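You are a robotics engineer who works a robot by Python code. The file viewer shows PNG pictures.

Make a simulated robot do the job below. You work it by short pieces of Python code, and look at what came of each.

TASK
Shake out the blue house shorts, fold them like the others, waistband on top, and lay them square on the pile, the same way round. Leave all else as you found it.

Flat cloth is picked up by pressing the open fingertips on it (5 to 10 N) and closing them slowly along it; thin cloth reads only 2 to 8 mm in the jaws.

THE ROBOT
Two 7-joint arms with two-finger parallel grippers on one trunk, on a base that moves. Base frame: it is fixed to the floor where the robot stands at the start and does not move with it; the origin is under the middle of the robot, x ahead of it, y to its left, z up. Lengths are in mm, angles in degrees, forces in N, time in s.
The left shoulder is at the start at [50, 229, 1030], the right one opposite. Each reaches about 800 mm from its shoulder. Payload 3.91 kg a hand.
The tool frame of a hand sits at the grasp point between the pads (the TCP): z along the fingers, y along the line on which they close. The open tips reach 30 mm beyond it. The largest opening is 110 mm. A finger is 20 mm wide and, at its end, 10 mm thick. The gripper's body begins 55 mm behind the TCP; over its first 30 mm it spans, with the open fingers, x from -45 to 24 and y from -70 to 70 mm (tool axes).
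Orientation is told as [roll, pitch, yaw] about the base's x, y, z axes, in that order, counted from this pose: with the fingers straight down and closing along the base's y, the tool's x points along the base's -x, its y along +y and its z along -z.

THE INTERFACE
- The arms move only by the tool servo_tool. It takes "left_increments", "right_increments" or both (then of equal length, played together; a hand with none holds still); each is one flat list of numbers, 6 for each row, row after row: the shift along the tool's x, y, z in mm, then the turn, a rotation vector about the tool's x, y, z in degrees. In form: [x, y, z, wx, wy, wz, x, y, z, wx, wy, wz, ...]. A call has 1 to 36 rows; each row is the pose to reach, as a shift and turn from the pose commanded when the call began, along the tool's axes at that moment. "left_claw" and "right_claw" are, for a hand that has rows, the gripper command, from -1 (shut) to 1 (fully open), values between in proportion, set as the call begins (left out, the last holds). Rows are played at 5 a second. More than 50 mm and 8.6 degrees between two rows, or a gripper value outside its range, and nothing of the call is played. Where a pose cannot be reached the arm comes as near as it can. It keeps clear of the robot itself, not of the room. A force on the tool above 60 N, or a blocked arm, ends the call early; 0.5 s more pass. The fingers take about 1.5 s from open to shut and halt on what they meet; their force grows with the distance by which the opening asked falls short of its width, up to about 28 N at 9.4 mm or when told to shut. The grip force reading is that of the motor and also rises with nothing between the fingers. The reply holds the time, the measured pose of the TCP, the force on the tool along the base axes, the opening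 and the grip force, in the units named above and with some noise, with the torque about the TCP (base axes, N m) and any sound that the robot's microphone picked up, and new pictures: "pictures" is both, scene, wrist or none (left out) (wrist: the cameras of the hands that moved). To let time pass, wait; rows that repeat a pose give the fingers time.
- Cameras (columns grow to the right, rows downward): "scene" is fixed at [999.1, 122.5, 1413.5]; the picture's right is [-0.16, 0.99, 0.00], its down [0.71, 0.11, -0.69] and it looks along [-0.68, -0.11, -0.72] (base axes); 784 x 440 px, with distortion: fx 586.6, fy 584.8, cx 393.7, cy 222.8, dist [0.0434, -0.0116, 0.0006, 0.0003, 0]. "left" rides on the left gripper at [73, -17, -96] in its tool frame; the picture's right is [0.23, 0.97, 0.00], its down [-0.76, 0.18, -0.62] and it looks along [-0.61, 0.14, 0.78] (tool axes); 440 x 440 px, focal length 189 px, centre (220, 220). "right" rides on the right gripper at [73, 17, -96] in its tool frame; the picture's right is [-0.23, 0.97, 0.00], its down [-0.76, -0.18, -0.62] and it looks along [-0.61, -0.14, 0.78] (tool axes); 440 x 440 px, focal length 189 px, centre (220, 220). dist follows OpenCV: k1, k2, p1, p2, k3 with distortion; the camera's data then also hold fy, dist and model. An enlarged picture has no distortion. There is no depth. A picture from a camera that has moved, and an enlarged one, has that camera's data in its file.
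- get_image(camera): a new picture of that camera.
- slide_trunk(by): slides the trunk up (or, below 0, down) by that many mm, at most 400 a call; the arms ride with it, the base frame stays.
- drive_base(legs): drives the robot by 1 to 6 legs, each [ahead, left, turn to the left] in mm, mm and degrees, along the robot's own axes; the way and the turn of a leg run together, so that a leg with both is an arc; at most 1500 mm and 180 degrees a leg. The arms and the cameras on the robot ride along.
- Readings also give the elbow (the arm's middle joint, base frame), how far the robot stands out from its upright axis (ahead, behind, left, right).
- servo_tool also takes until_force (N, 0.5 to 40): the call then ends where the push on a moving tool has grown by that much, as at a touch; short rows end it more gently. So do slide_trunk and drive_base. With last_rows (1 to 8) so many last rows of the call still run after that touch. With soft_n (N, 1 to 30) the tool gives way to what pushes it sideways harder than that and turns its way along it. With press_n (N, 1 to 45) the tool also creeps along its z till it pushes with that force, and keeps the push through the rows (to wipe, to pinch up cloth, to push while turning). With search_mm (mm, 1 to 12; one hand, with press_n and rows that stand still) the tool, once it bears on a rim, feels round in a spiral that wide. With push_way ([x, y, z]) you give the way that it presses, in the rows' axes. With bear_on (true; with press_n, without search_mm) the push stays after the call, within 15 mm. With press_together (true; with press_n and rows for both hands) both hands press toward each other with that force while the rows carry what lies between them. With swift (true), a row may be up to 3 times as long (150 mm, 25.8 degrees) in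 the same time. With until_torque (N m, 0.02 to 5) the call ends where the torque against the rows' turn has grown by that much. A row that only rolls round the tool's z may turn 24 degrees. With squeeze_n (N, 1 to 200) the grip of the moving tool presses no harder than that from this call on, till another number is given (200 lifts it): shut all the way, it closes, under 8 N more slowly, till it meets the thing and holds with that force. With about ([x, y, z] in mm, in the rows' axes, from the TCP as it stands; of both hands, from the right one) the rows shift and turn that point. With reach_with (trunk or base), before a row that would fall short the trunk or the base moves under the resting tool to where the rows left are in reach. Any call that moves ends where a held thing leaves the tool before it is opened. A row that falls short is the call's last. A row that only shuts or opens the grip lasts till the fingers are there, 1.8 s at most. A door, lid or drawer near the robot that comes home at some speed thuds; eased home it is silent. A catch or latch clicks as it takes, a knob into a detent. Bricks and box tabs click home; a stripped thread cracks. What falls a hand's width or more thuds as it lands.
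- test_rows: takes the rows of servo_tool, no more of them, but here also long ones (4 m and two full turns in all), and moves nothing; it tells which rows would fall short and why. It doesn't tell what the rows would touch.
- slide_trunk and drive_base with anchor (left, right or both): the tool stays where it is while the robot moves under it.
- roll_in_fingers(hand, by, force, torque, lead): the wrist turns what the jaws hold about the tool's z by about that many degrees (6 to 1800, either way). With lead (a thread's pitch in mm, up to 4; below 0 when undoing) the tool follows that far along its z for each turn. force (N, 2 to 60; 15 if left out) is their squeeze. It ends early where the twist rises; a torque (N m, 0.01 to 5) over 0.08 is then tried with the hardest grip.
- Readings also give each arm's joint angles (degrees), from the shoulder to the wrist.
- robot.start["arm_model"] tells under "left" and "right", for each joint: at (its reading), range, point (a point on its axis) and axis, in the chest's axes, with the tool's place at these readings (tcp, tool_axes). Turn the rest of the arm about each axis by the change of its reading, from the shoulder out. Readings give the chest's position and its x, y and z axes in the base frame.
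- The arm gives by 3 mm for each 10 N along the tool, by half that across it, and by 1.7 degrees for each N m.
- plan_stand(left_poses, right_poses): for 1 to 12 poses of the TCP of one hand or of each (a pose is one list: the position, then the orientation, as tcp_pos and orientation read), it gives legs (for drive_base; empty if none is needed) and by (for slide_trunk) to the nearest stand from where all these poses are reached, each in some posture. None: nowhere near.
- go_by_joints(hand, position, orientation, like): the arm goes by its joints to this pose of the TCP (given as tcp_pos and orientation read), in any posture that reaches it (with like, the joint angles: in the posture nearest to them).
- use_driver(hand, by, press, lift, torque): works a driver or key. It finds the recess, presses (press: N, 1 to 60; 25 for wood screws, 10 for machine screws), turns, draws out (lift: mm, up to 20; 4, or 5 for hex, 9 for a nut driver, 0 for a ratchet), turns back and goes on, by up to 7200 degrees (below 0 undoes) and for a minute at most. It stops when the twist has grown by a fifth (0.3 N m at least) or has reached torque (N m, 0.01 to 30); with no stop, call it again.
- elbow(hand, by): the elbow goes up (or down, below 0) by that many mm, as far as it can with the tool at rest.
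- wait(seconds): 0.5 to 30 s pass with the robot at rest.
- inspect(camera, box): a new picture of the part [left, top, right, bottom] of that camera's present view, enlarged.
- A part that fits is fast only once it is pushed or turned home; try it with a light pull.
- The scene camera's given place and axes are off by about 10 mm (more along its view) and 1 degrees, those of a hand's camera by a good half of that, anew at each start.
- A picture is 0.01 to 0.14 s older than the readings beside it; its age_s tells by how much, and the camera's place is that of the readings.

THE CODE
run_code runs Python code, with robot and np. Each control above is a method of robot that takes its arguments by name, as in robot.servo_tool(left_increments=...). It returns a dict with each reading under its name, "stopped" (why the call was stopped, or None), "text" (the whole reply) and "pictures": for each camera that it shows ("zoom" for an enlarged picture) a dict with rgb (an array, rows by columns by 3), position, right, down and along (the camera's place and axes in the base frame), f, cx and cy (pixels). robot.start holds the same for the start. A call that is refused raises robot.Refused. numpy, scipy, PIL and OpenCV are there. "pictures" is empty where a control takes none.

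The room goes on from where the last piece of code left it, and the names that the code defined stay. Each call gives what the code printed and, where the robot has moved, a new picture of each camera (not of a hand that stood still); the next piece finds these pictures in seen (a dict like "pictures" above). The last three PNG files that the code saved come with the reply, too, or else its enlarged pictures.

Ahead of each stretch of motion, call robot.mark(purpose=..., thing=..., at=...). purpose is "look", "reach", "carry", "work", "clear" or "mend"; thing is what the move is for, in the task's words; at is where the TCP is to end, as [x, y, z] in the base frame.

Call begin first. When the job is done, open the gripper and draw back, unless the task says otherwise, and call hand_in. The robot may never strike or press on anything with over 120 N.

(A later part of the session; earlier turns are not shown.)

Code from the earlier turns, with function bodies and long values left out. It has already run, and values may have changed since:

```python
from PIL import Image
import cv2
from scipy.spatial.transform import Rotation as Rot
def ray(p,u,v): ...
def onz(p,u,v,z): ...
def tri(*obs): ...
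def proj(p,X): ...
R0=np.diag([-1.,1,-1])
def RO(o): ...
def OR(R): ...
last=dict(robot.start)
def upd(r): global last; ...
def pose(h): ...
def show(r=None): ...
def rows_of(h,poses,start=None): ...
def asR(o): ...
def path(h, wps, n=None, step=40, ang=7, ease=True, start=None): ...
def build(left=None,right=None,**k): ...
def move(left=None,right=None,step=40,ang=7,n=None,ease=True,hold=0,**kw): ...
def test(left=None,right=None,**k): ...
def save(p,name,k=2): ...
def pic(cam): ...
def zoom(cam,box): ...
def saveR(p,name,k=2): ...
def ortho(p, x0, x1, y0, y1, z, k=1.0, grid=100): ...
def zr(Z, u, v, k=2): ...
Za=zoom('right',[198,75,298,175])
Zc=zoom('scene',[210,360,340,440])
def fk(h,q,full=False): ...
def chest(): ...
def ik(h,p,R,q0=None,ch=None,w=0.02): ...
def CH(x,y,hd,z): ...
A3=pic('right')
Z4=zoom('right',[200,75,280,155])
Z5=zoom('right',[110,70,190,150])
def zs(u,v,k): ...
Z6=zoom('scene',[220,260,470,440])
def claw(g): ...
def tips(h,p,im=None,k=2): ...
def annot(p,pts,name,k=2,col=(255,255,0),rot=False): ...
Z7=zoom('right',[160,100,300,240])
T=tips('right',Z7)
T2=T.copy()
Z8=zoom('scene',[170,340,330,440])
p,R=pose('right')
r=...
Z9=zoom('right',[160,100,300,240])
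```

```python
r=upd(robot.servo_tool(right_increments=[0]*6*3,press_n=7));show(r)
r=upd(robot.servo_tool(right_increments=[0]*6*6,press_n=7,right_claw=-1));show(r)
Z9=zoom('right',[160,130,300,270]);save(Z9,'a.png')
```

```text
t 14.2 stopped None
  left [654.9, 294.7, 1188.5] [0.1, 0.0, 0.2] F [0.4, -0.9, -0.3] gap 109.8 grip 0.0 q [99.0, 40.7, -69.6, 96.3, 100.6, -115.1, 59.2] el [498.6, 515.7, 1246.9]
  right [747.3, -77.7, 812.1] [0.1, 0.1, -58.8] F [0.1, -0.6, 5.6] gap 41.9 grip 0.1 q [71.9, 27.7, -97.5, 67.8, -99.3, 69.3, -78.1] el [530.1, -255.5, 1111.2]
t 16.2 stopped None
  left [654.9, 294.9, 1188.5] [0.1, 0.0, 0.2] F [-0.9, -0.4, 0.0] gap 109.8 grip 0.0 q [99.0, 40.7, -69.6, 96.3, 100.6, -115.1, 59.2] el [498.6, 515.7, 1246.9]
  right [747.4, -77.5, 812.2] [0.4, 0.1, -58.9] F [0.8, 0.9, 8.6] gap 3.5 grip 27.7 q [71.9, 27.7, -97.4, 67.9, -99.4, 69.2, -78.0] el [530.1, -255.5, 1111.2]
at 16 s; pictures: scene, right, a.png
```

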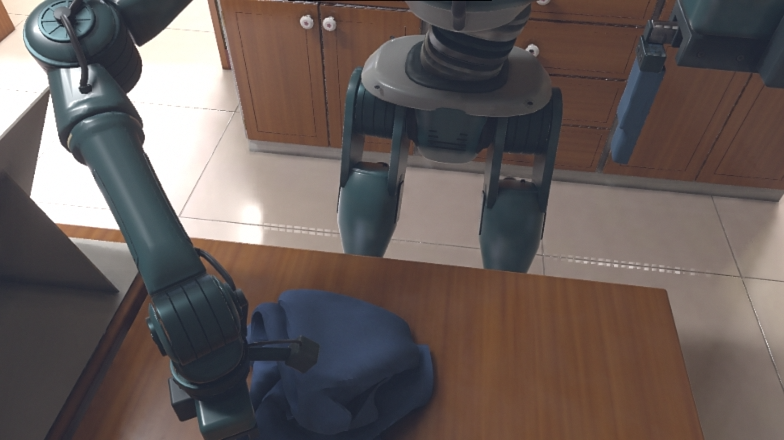

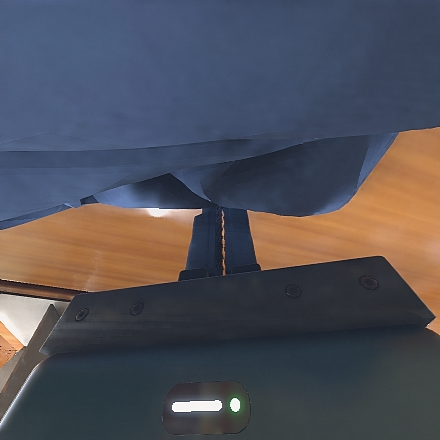

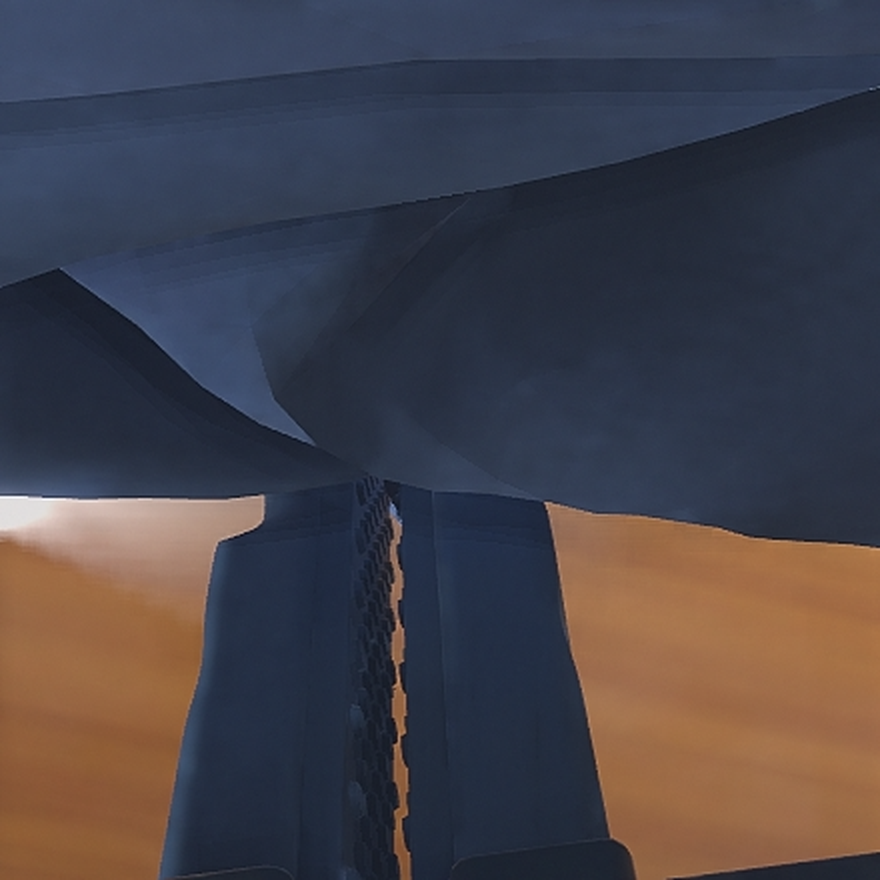

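```python
W=[([742,-110,860],[0,0,-62]),([715,-125,960],[0,0,-70]),([660,-90,1120],[0,-10,-80])]
W=[([742,-110,860],[0,0,-62]),([715,-125,960],[0,0,-70]),([660,-90,1120],Rot.from_euler('y',-15,degrees=True).as_matrix()@RO([0,0,-85]))]
test(right=W)
robot.mark(purpose='work',thing='lift the blue house shorts to shake them out',at=[660,-90,1120])
r=move(right=W,step=30)
save(pic('scene'),'a.png');saveR(pic('left'),'b.png')
```

```text
every row is in reach
t 19.2 stopped None
  left [655.5, 294.7, 1188.3] [0.1, 0.0, 0.2] F [-0.2, -1.2, -0.1] gap 109.8 grip 0.0 q [99.4, 40.4, -69.4, 95.8, 100.8, -115.6, 59.2] el [500.3, 516.8, 1246.0]
  right [660.1, -88.8, 1118.6] [14.1, -1.5, -84.9] F [0.3, 0.4, -1.0] gap 3.2 grip 27.7 q [102.2, 48.6, -84.7, 112.5, -90.0, 94.3, -31.2] el [473.0, -350.4, 1245.9]
at 20 s; pictures: scene, right, a.png, b.png
```

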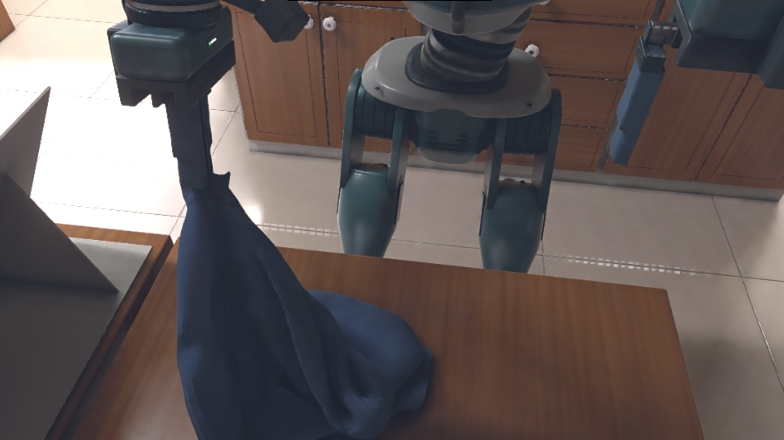

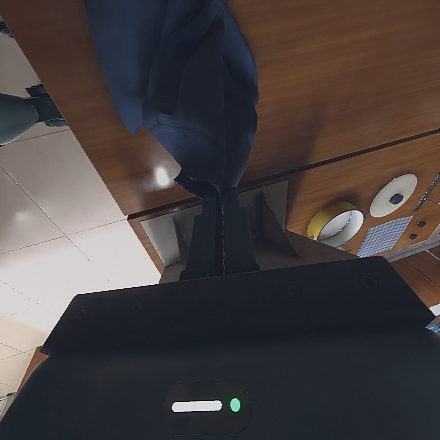

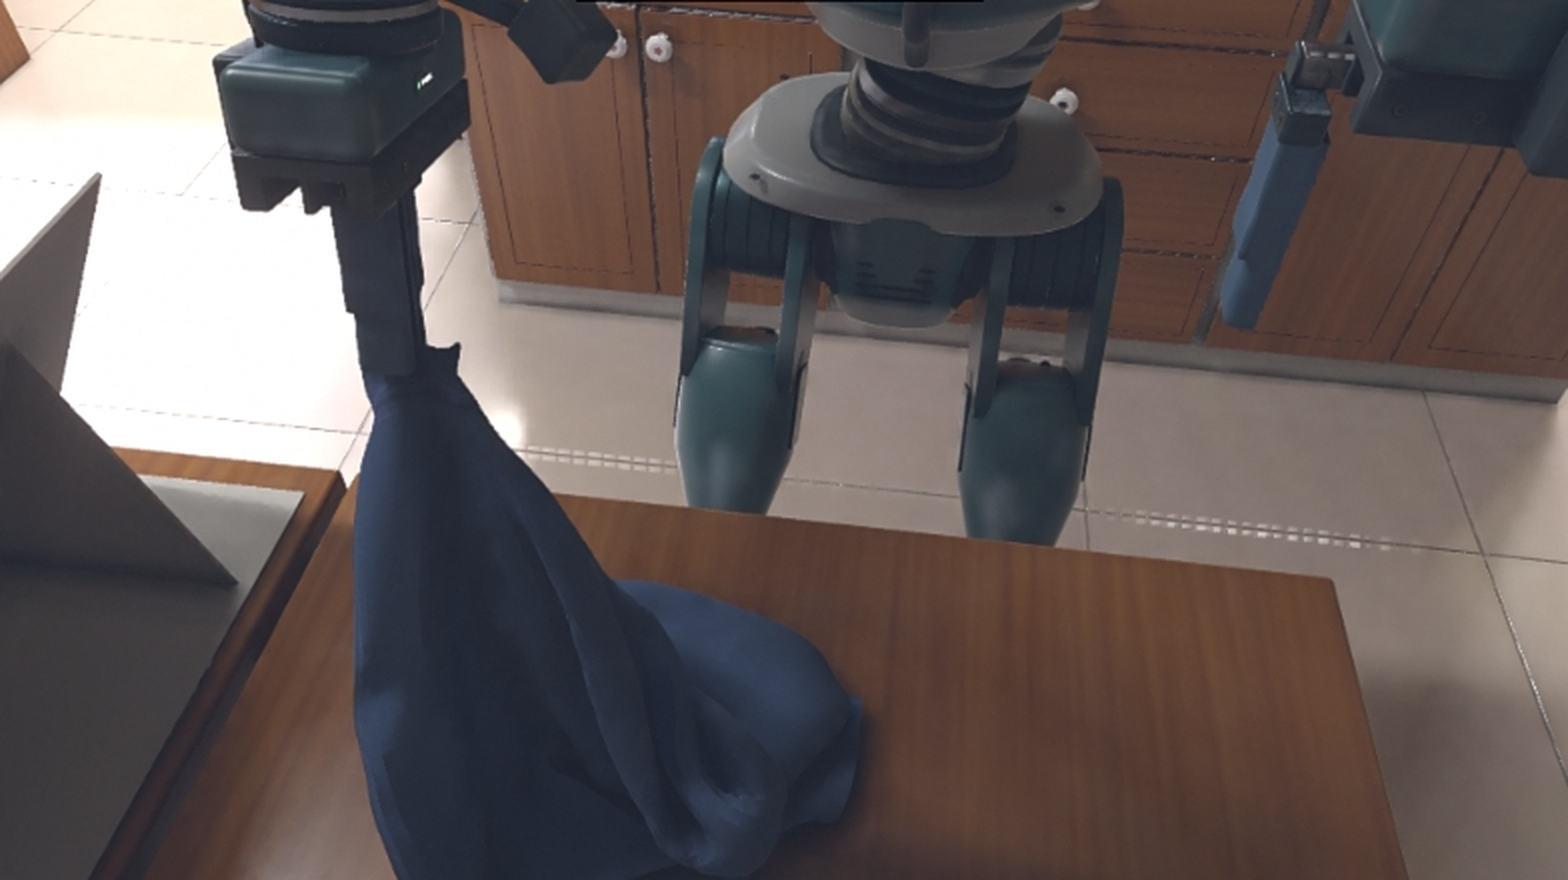

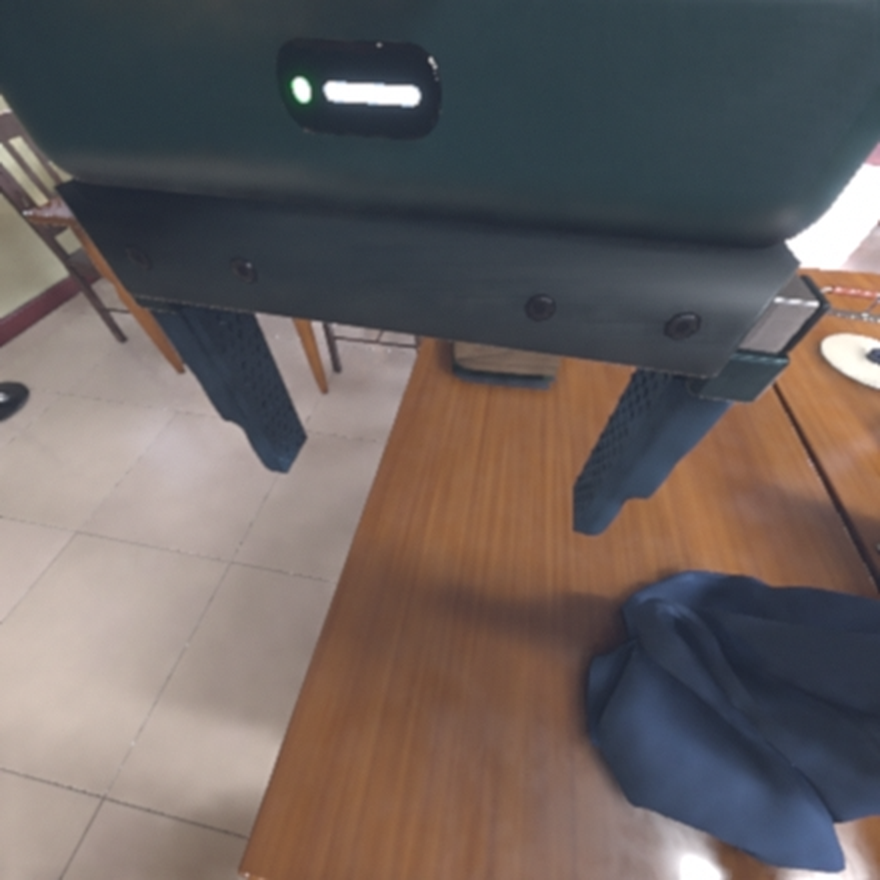

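```python
def gam(p,g=0.6):
    q=dict(p);q['rgb']=(255*(p['rgb']/255.)**g).astype(np.uint8);return q
save(gam(zoom('scene',[150,140,330,260])),'a.png',1.5)
save(gam(zoom('right',[80,0,300,220])),'b.png')
def Ry(a): return Rot.from_euler('y',a,degrees=True).as_matrix()
def Rx(a): return Rot.from_euler('x',a,degrees=True).as_matrix()
def Rz(a): return Rot.from_euler('z',a,degrees=True).as_matrix()
for pit in(-40,-55,-70):
    W=[([670,10,1480],Ry(pit)@RO([0,0,-90]))]
    print(ik('right',*W[0]));test(right=W)
```

```text
(array([138.4,  16.4, -76.2,  65.7, -89.3, 108.1, -39.5]), np.float64(0.013473008353982277), array([ 457.3, -197.4, 1427.5]))
every row is in reach
(array([137.4,  22.6, -75.9,  81.9, -98.8, 100.2, -32.2]), np.float64(0.00748749070759676), array([ 455.1, -229.7, 1417.3]))
every row is in reach
(array([ 135.3,   27.2,  -75.8,   95.4, -111.6,   94.4,  -25.3]), np.float64(0.0043254127978730895), array([ 456.5, -253.1, 1403.7]))
every row is in reach
at 20 s; pictures: scene, a.png, b.png
```

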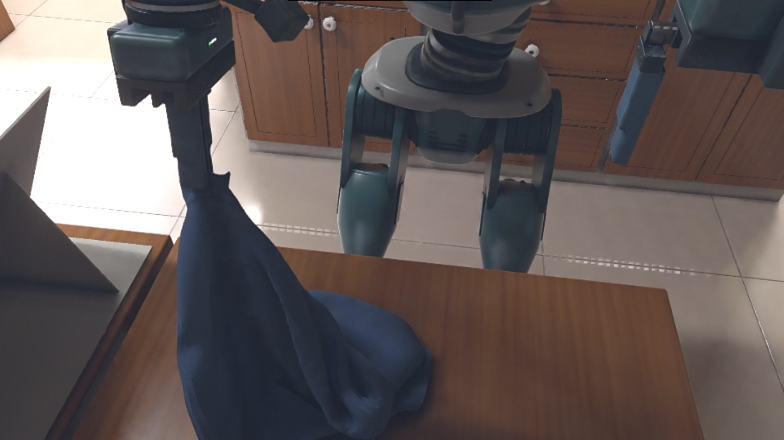

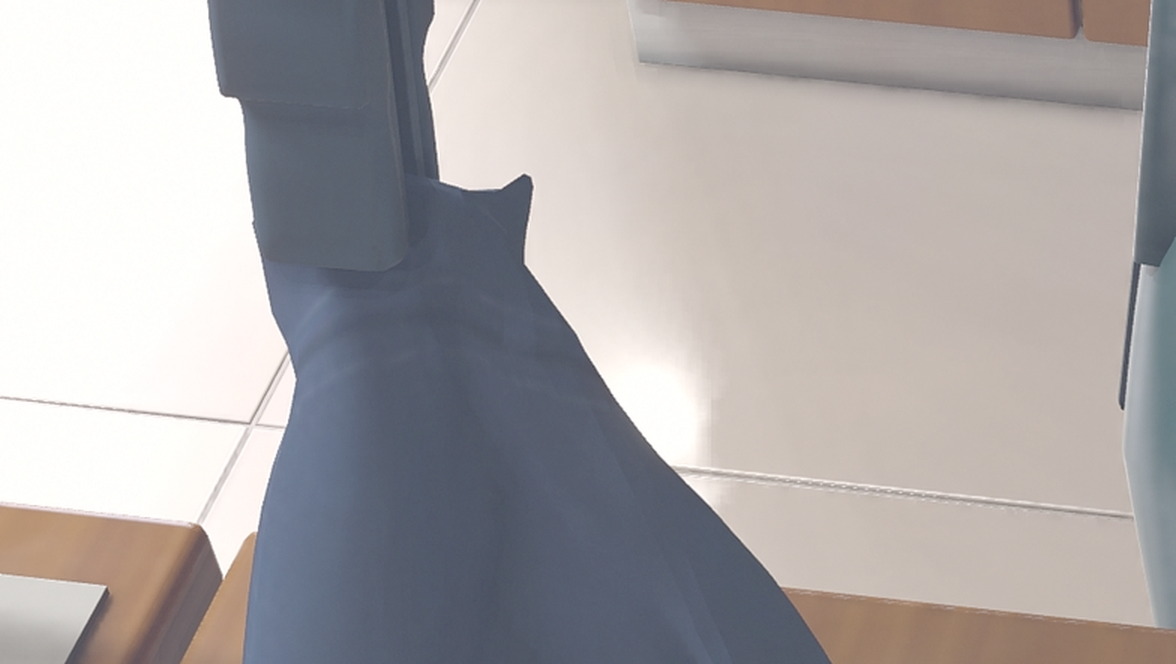

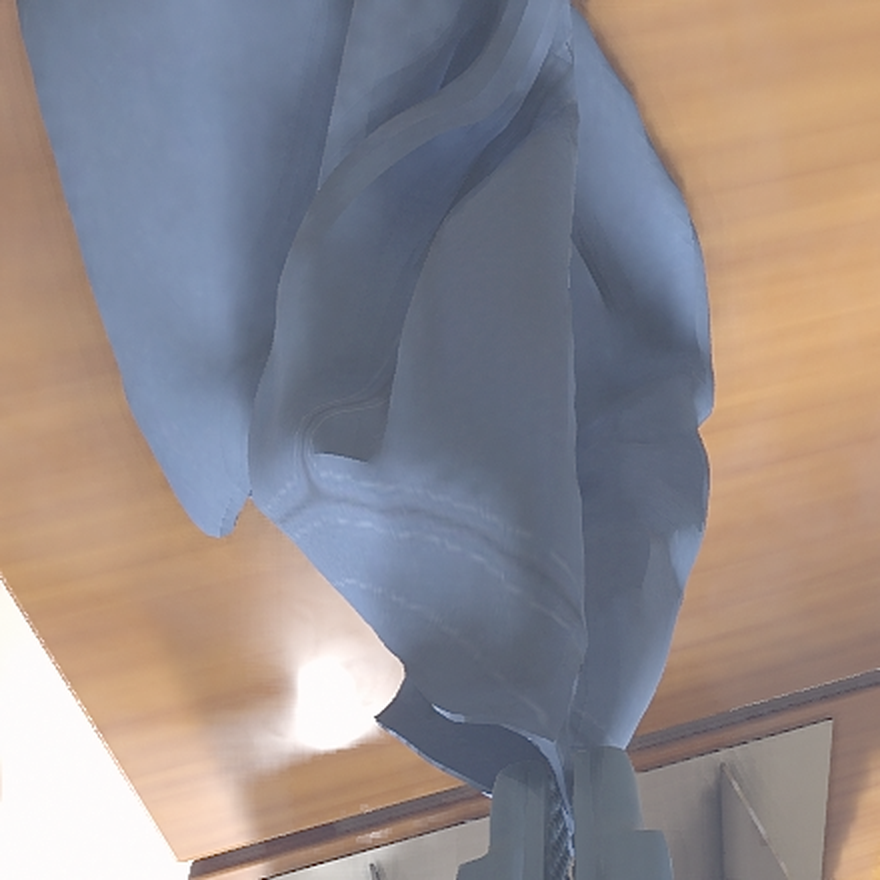

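```python
robot.mark(purpose='work',thing='lift the blue house shorts to shake them out',at=[670,10,1490])
r=move(right=[([670,10,1490],Ry(-45)@RO([0,0,-90]))],step=40)
upd(robot.wait(seconds=1.0))
S=pic('scene');save(gam(S),'a.png');saveR(gam(pic('left')),'b.png');save(gam(pic('right')),'c.png')
```

```text
t 22.6 stopped None
  left [655.6, 294.6, 1188.2] [0.1, 0.0, 0.2] F [-0.5, 0.0, 0.5] gap 109.8 grip 0.0 q [99.4, 40.4, -69.4, 95.8, 100.8, -115.6, 59.2] el [500.3, 516.8, 1246.0]
  right [670.3, 7.6, 1490.9] [45.2, -0.2, -90.1] F [0.2, 0.1, -2.0] gap 3.2 grip 27.9 q [141.5, 17.8, -80.1, 68.1, -88.9, 103.5, -38.8] el [445.9, -204.5, 1436.3]
at 27 s; pictures: scene, right, a.png, b.png, c.png
```

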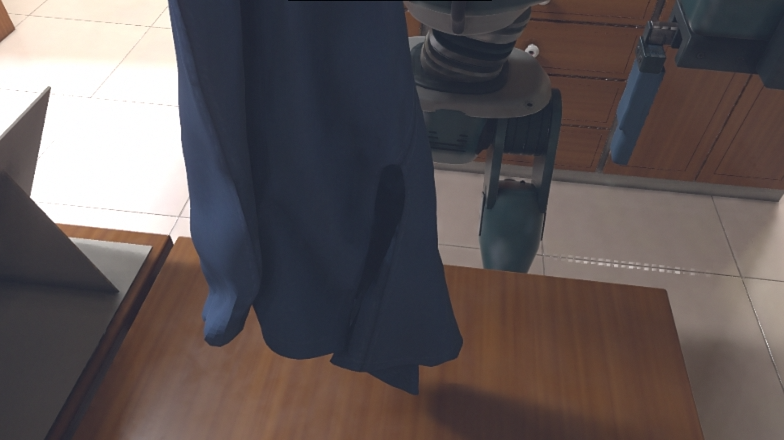

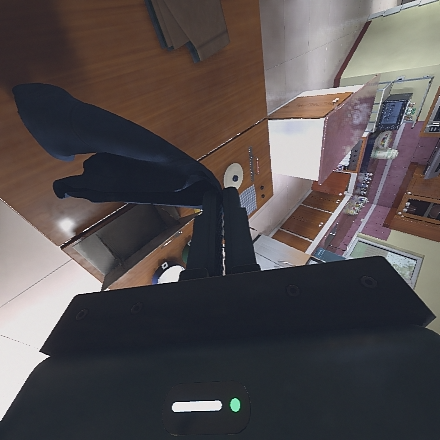

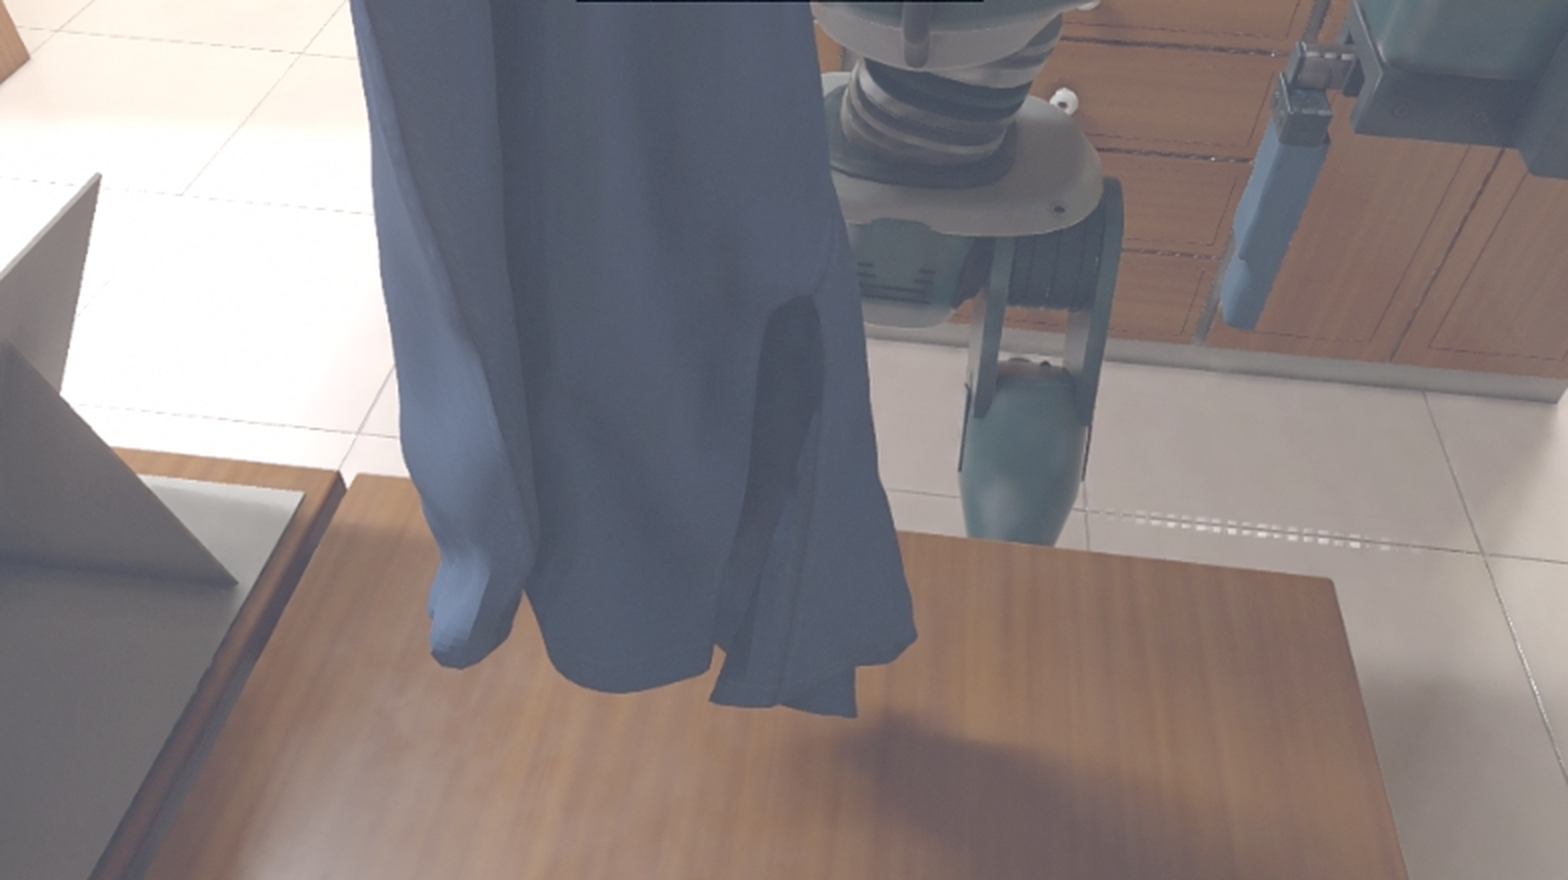

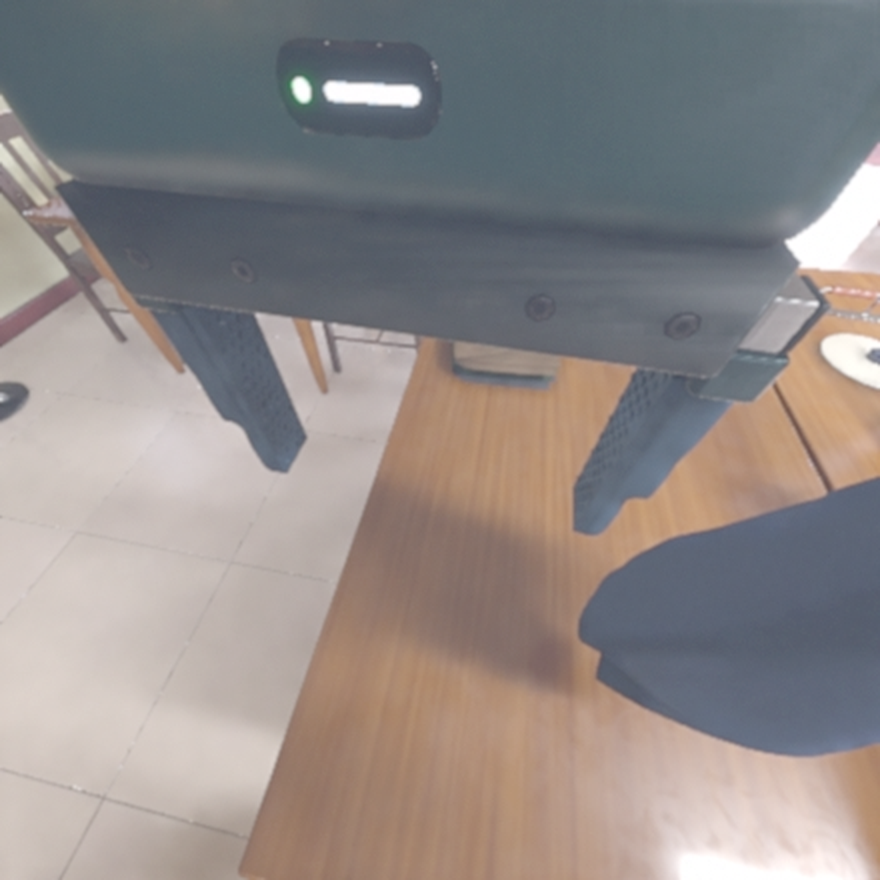

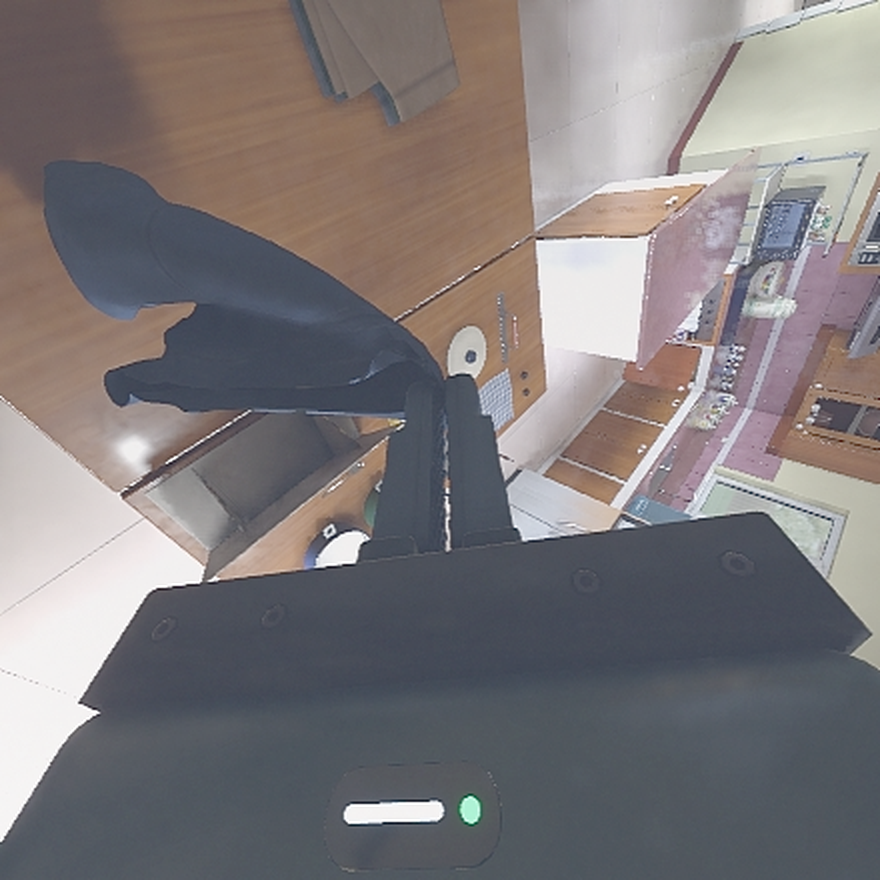

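```python
Zh=zoom('right',[40,130,140,230]);save(gam(Zh,0.5),'a.png')
Zi=zoom('right',[10,50,240,280]);save(gam(Zi,0.5),'b.png')
Zj=zoom('left',[0,20,170,230]);saveR(gam(Zj,0.6),'c.png')
for z in(1150,1100,1050):print(onz(Zh,*zs(170,560,2),z))
print(Zh['position'])
```

```text
[ 598.4  -18.6 1150. ]
[ 596.6  -30.4 1100. ]
[ 594.9  -42.2 1050. ]
[ 613.    80.5 1568.9]
at 32 s; pictures: a.png, b.png, c.png
```

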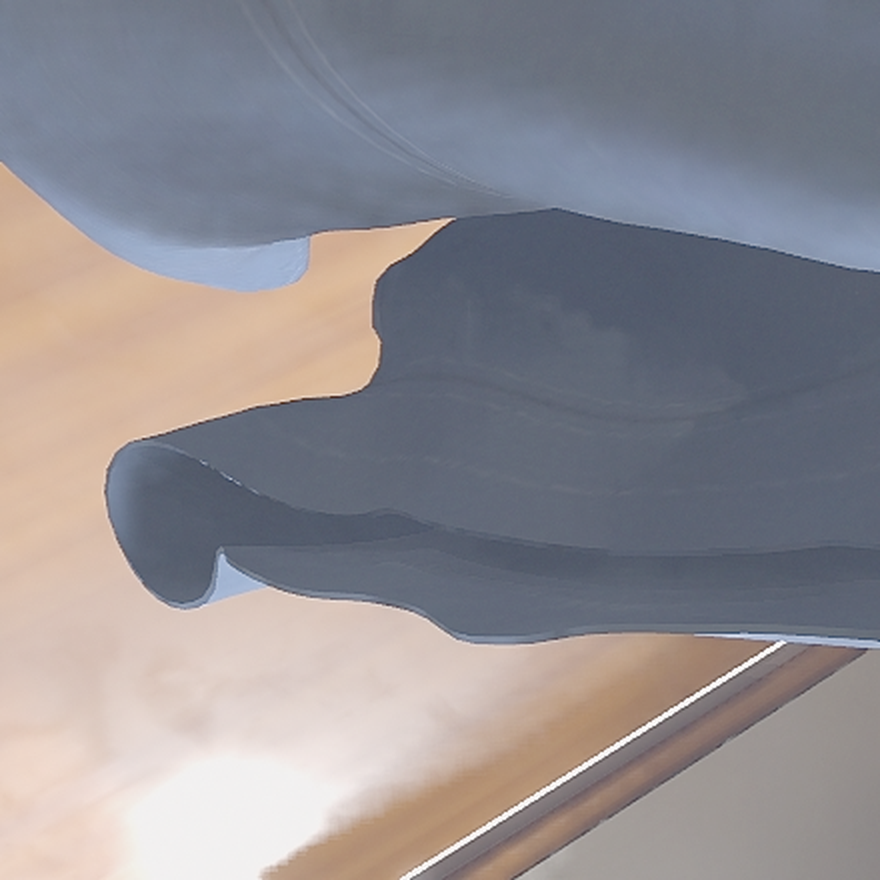

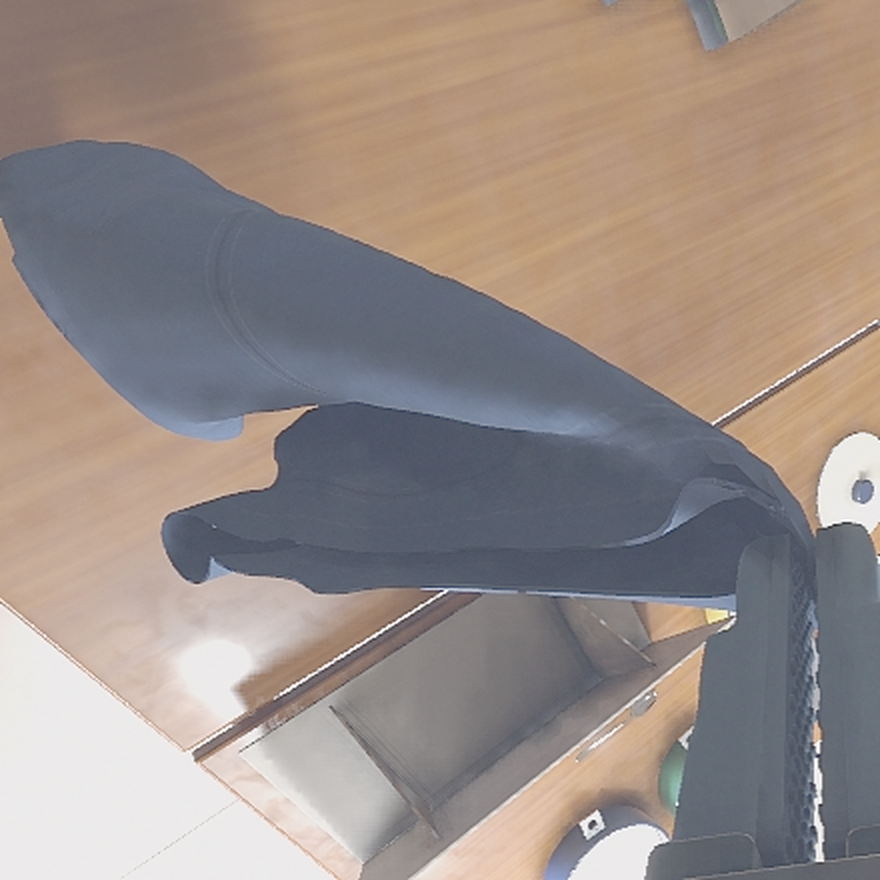

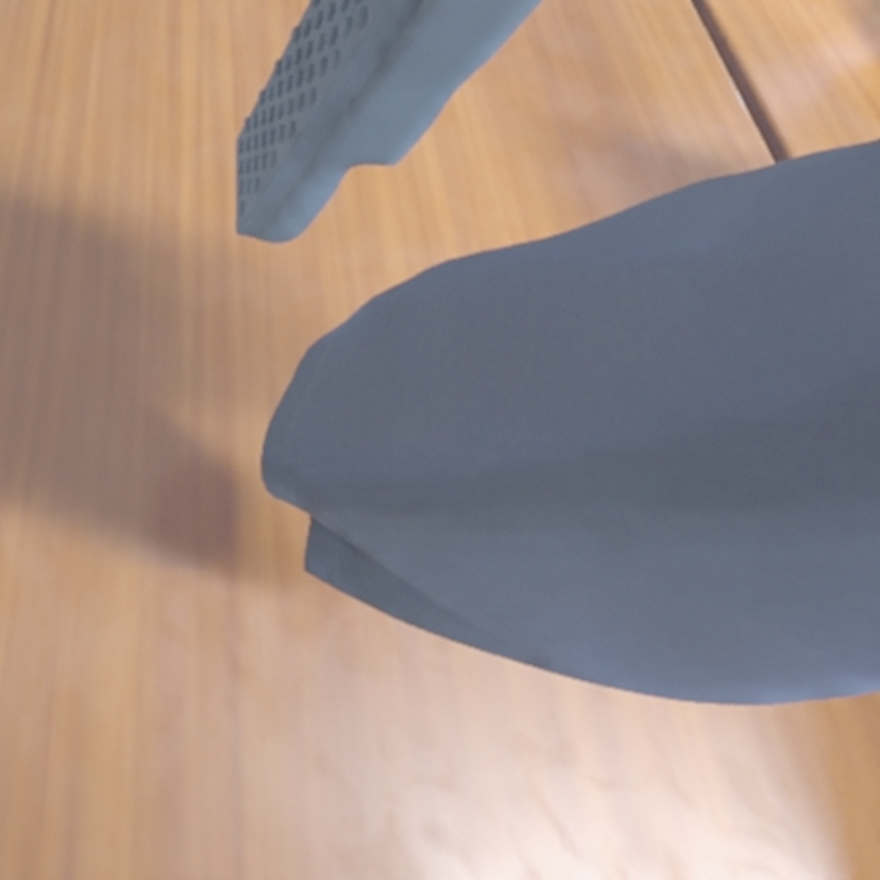

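```python
S=pic('scene');L=pic('left');save(gam(S),'a.png',1.5)
for tp,rz,pit in(([740,-50,1460],-55,-55),([720,-50,1460],-55,-65),([720,-50,1460],-45,-55),([700,-60,1460],-60,-70),([700,-60,1460],-50,-50)):
    R_=Rz(rz)@Ry(pit)@RO([0,0,-90]);q,e,el=ik('right',tp,R_);print(tp,rz,pit,q,round(e,1),el)
for tp,rz,pit in(([580,110,1110],-55,-90),([660,0,1110],-55,-90),([580,110,1130],-55,-70),([660,0,1110],-55,-70)):
    R_=Rz(rz)@Ry(pit)@R0;q,e,el=ik('left',tp,R_);print('L',tp,rz,pit,q,round(e,1),el)
```

```text
[740, -50, 1460] -55 -55 [ 139.2    0.9 -104.2   45.7 -105.8  115.   -14. ] 0.0 [ 465.9 -114.3 1429.4]
[720, -50, 1460] -55 -65 [ 143.2    4.9 -108.1   61.5 -107.3  115.    -6.7] 0.0 [ 450.5 -136.4 1442.6]
[720, -50, 1460] -45 -55 [ 140.6    9.8  -97.5   61.6 -105.6  114.   -13.2] 0.0 [ 457.7 -161.8 1434.8]
[700, -60, 1460] -60 -70 [ 148.9    4.3 -117.3   67.4 -101.9  115.    -1.3] 0.0 [ 427.6 -134.6 1458.9]
[700, -60, 1460] -50 -50 [ 145.8    9.3 -105.4   59.9  -93.9  115.    -9.9] 0.0 [ 437.7 -159.7 1450.3]
L [580, 110, 1110] -55 -90 [ 28.8  43.  -49.4 141.5  14.9 -31.1  36.7] 0.0 [382.4 529.3 996. ]
L [660, 0, 1110] -55 -90 [ 45.3  20.8 -60.9 117.3   9.8 -32.7  39.9] 0.0 [474.5 423.2 996.3]
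L [580, 110, 1130] -55 -70 [ 64.6  47.  -64.9 143.   39.  -51.3  46.2] 0.0 [ 463.2  543.9 1109. ]
L [660, 0, 1110] -55 -70 [ 69.1  23.5 -73.1 117.3  32.2 -48.7  45.4] 0.0 [ 531.9  435.9 1098.8]
at 36 s; pictures: a.png
```

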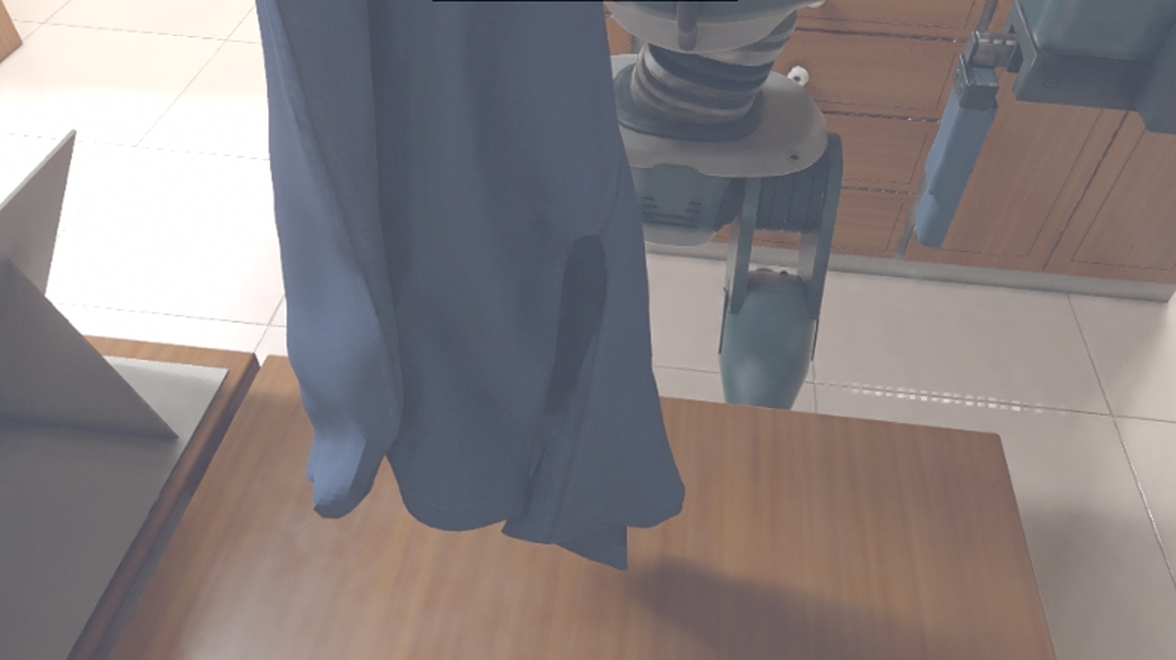

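```python
WR=[([740,-50,1468],Rz(-50)@Ry(-60)@RO([0,0,-90]))]
WL=[([630,220,1150],Rz(-25)@Ry(-45)@R0),([595,100,1115],Rz(-50)@Ry(-80)@R0)]
t=test(left=WL,right=WR)
if 'every row is in reach' in t['text'] or t['text'].count('in reach')>=2:
    robot.mark(purpose='reach',thing='second waistband corner of the blue house shorts',at=[595,100,1115])
    r=move(left=WL,right=WR,left_claw=claw(80))
    upd(robot.wait(seconds=1.5))
    L=pic('left');Rr=pic('right');save(gam(L),'a.png');save(gam(zoom('right',[10,50,240,280]),0.5),'b.png')
```

```text
every row is in reach
t 39.2 stopped None
  left [594.0, 99.4, 1115.5] [-1.7, -80.3, -48.3] F [-0.6, -0.6, -0.7] gap 80.0 grip 0.0 q [62.6, 46.3, -75.7, 141.7, 8.5, -45.8, 64.9] el [459.7, 540.1, 1099.3]
  right [740.1, -48.3, 1467.7] [60.3, 0.2, -140.0] F [0.6, 0.4, -2.1] gap 3.2 grip 28.2 q [145.1, 2.7, -113.2, 53.9, -98.8, 107.1, -12.6] el [443.5, -123.9, 1447.0]
at 43 s; pictures: scene, right, left, a.png, b.png
```

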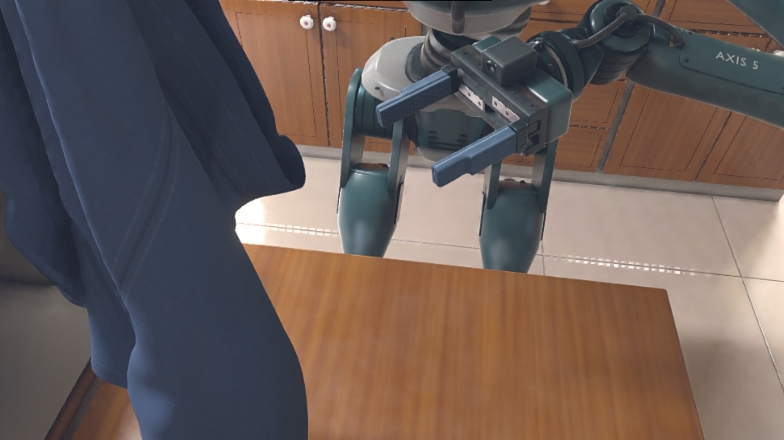

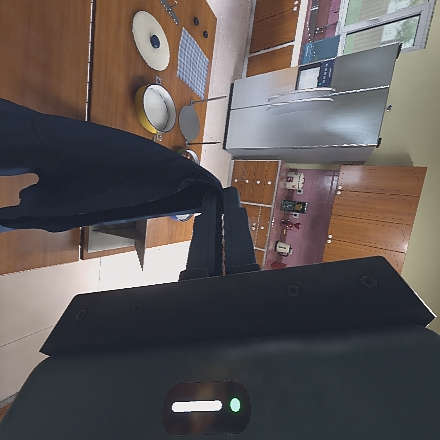

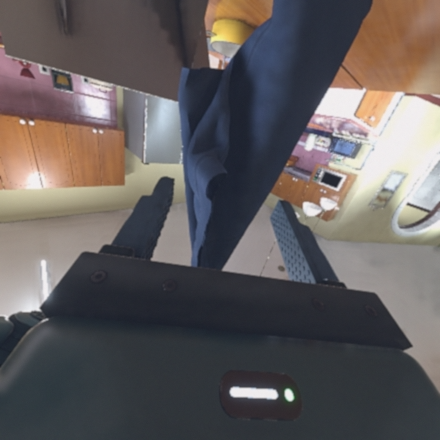

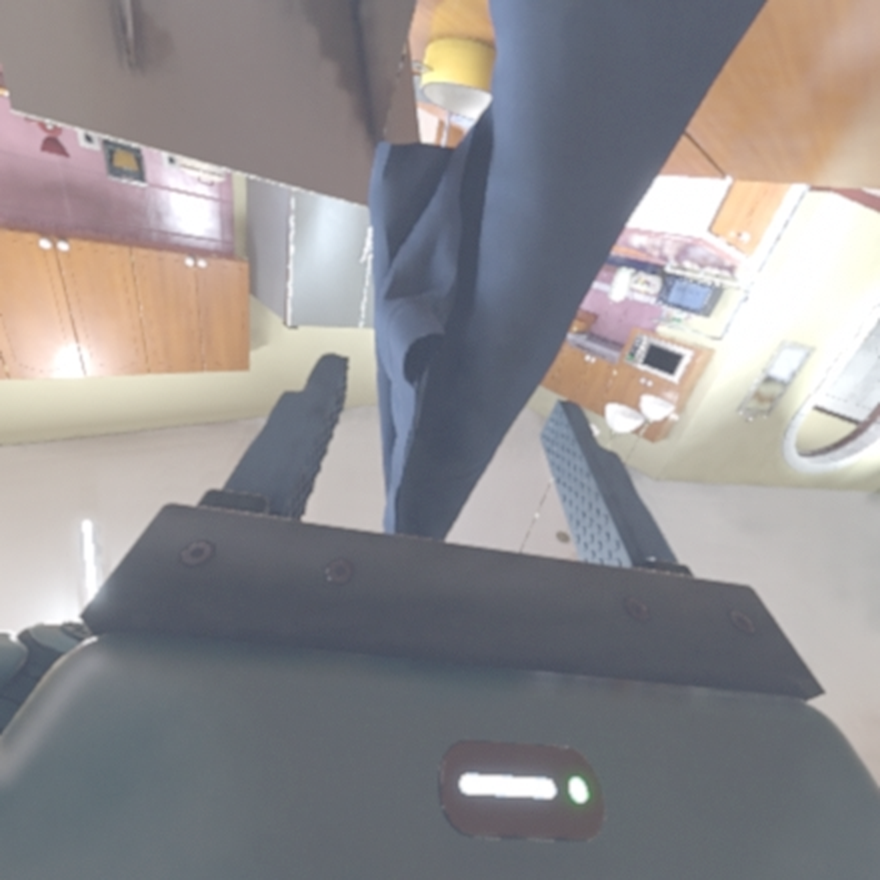

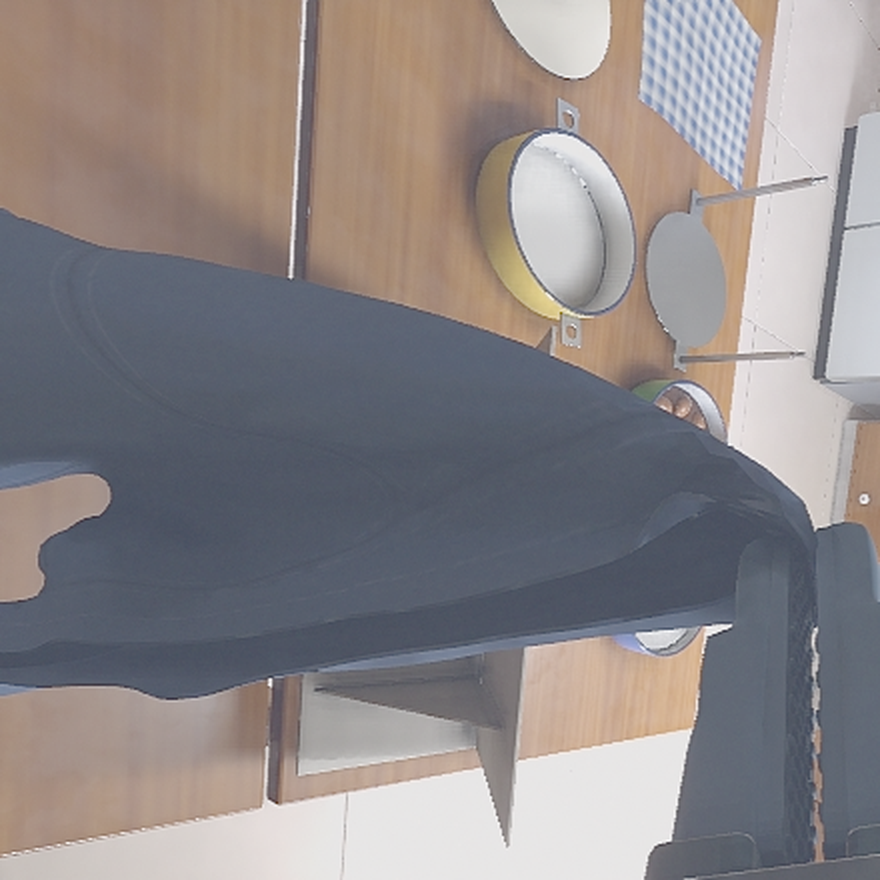

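```python
Zs=zoom('scene',[200,100,350,240]);save(gam(Zs,0.5),'a.png',1.5)
Zl=zoom('left',[165,120,265,220]);save(gam(Zl,0.5),'b.png')
print(Zs['rgb'].shape,Zl['rgb'].shape)
```

```text
(443, 784, 3) (440, 440, 3)
at 48 s; pictures: a.png, b.png
```

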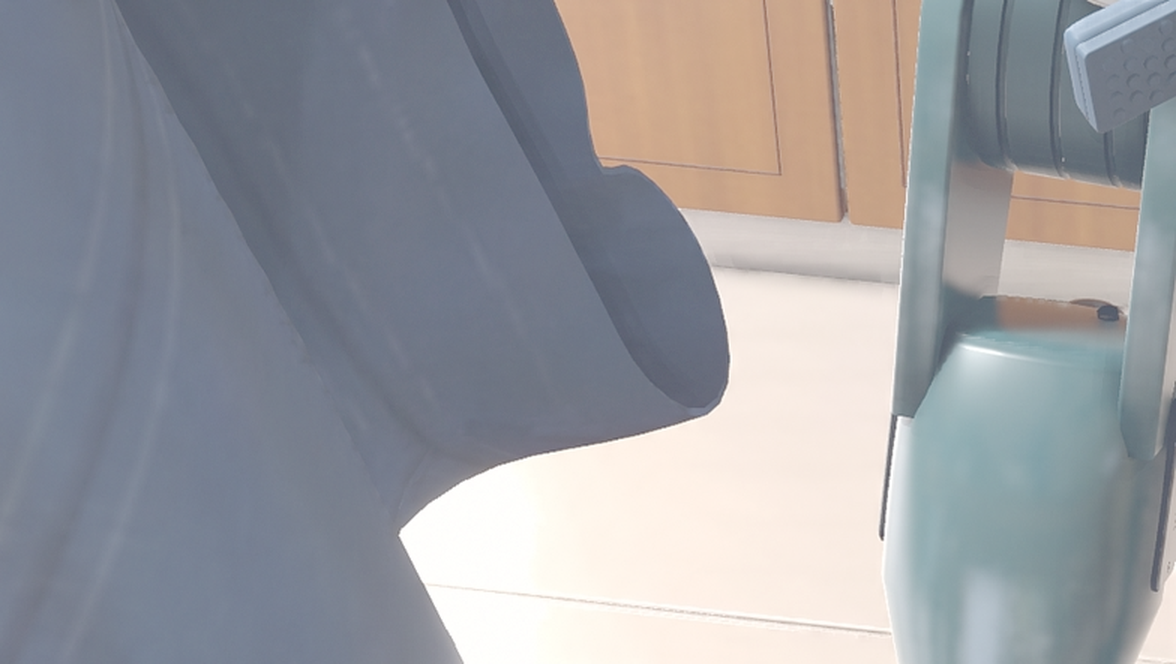

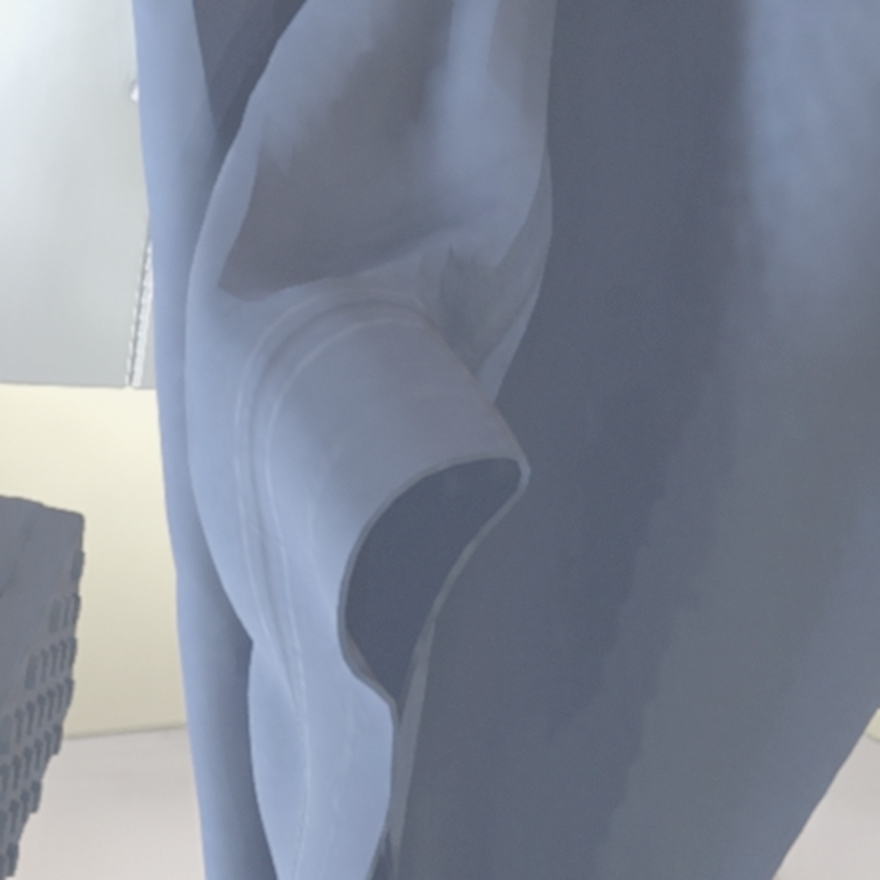

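```python
c1=tri((Zs,*zs(705,412,1.5)),(Zl,*zs(525,465,2)));c2=tri((Zs,*zs(603,168,1.5)),(Zl,*zs(392,705,2)));c3=tri((Zs,*zs(470,465,1.5)),(Zl,*zs(425,312,2)))
p,R=pose('left')
for c in(c1,c2,c3): print(c,'tool',R.T@(c[0]-p))
Zl2=zoom('left',[150,130,310,290]);T=tips('left',Zl2);annot(gam(Zl2),T,'a.png')
Zs2=zoom('scene',[260,70,480,200]);annot(gam(Zs2),T,'b.png',1.5)
```

```text
(array([ 692.8,    3.3, 1118.6]), [0.5, 0.5]) tool [-27.   13.5 134.8]
(array([ 688.2,   -8.1, 1162. ]), [0.9, 0.9]) tool [-70.7   2.5 133. ]
(array([ 700.5,  -34.1, 1107.3]), [0.7, 0.7]) tool [-21.6  -4.7 169.8]
at 52 s; pictures: a.png, b.png
```

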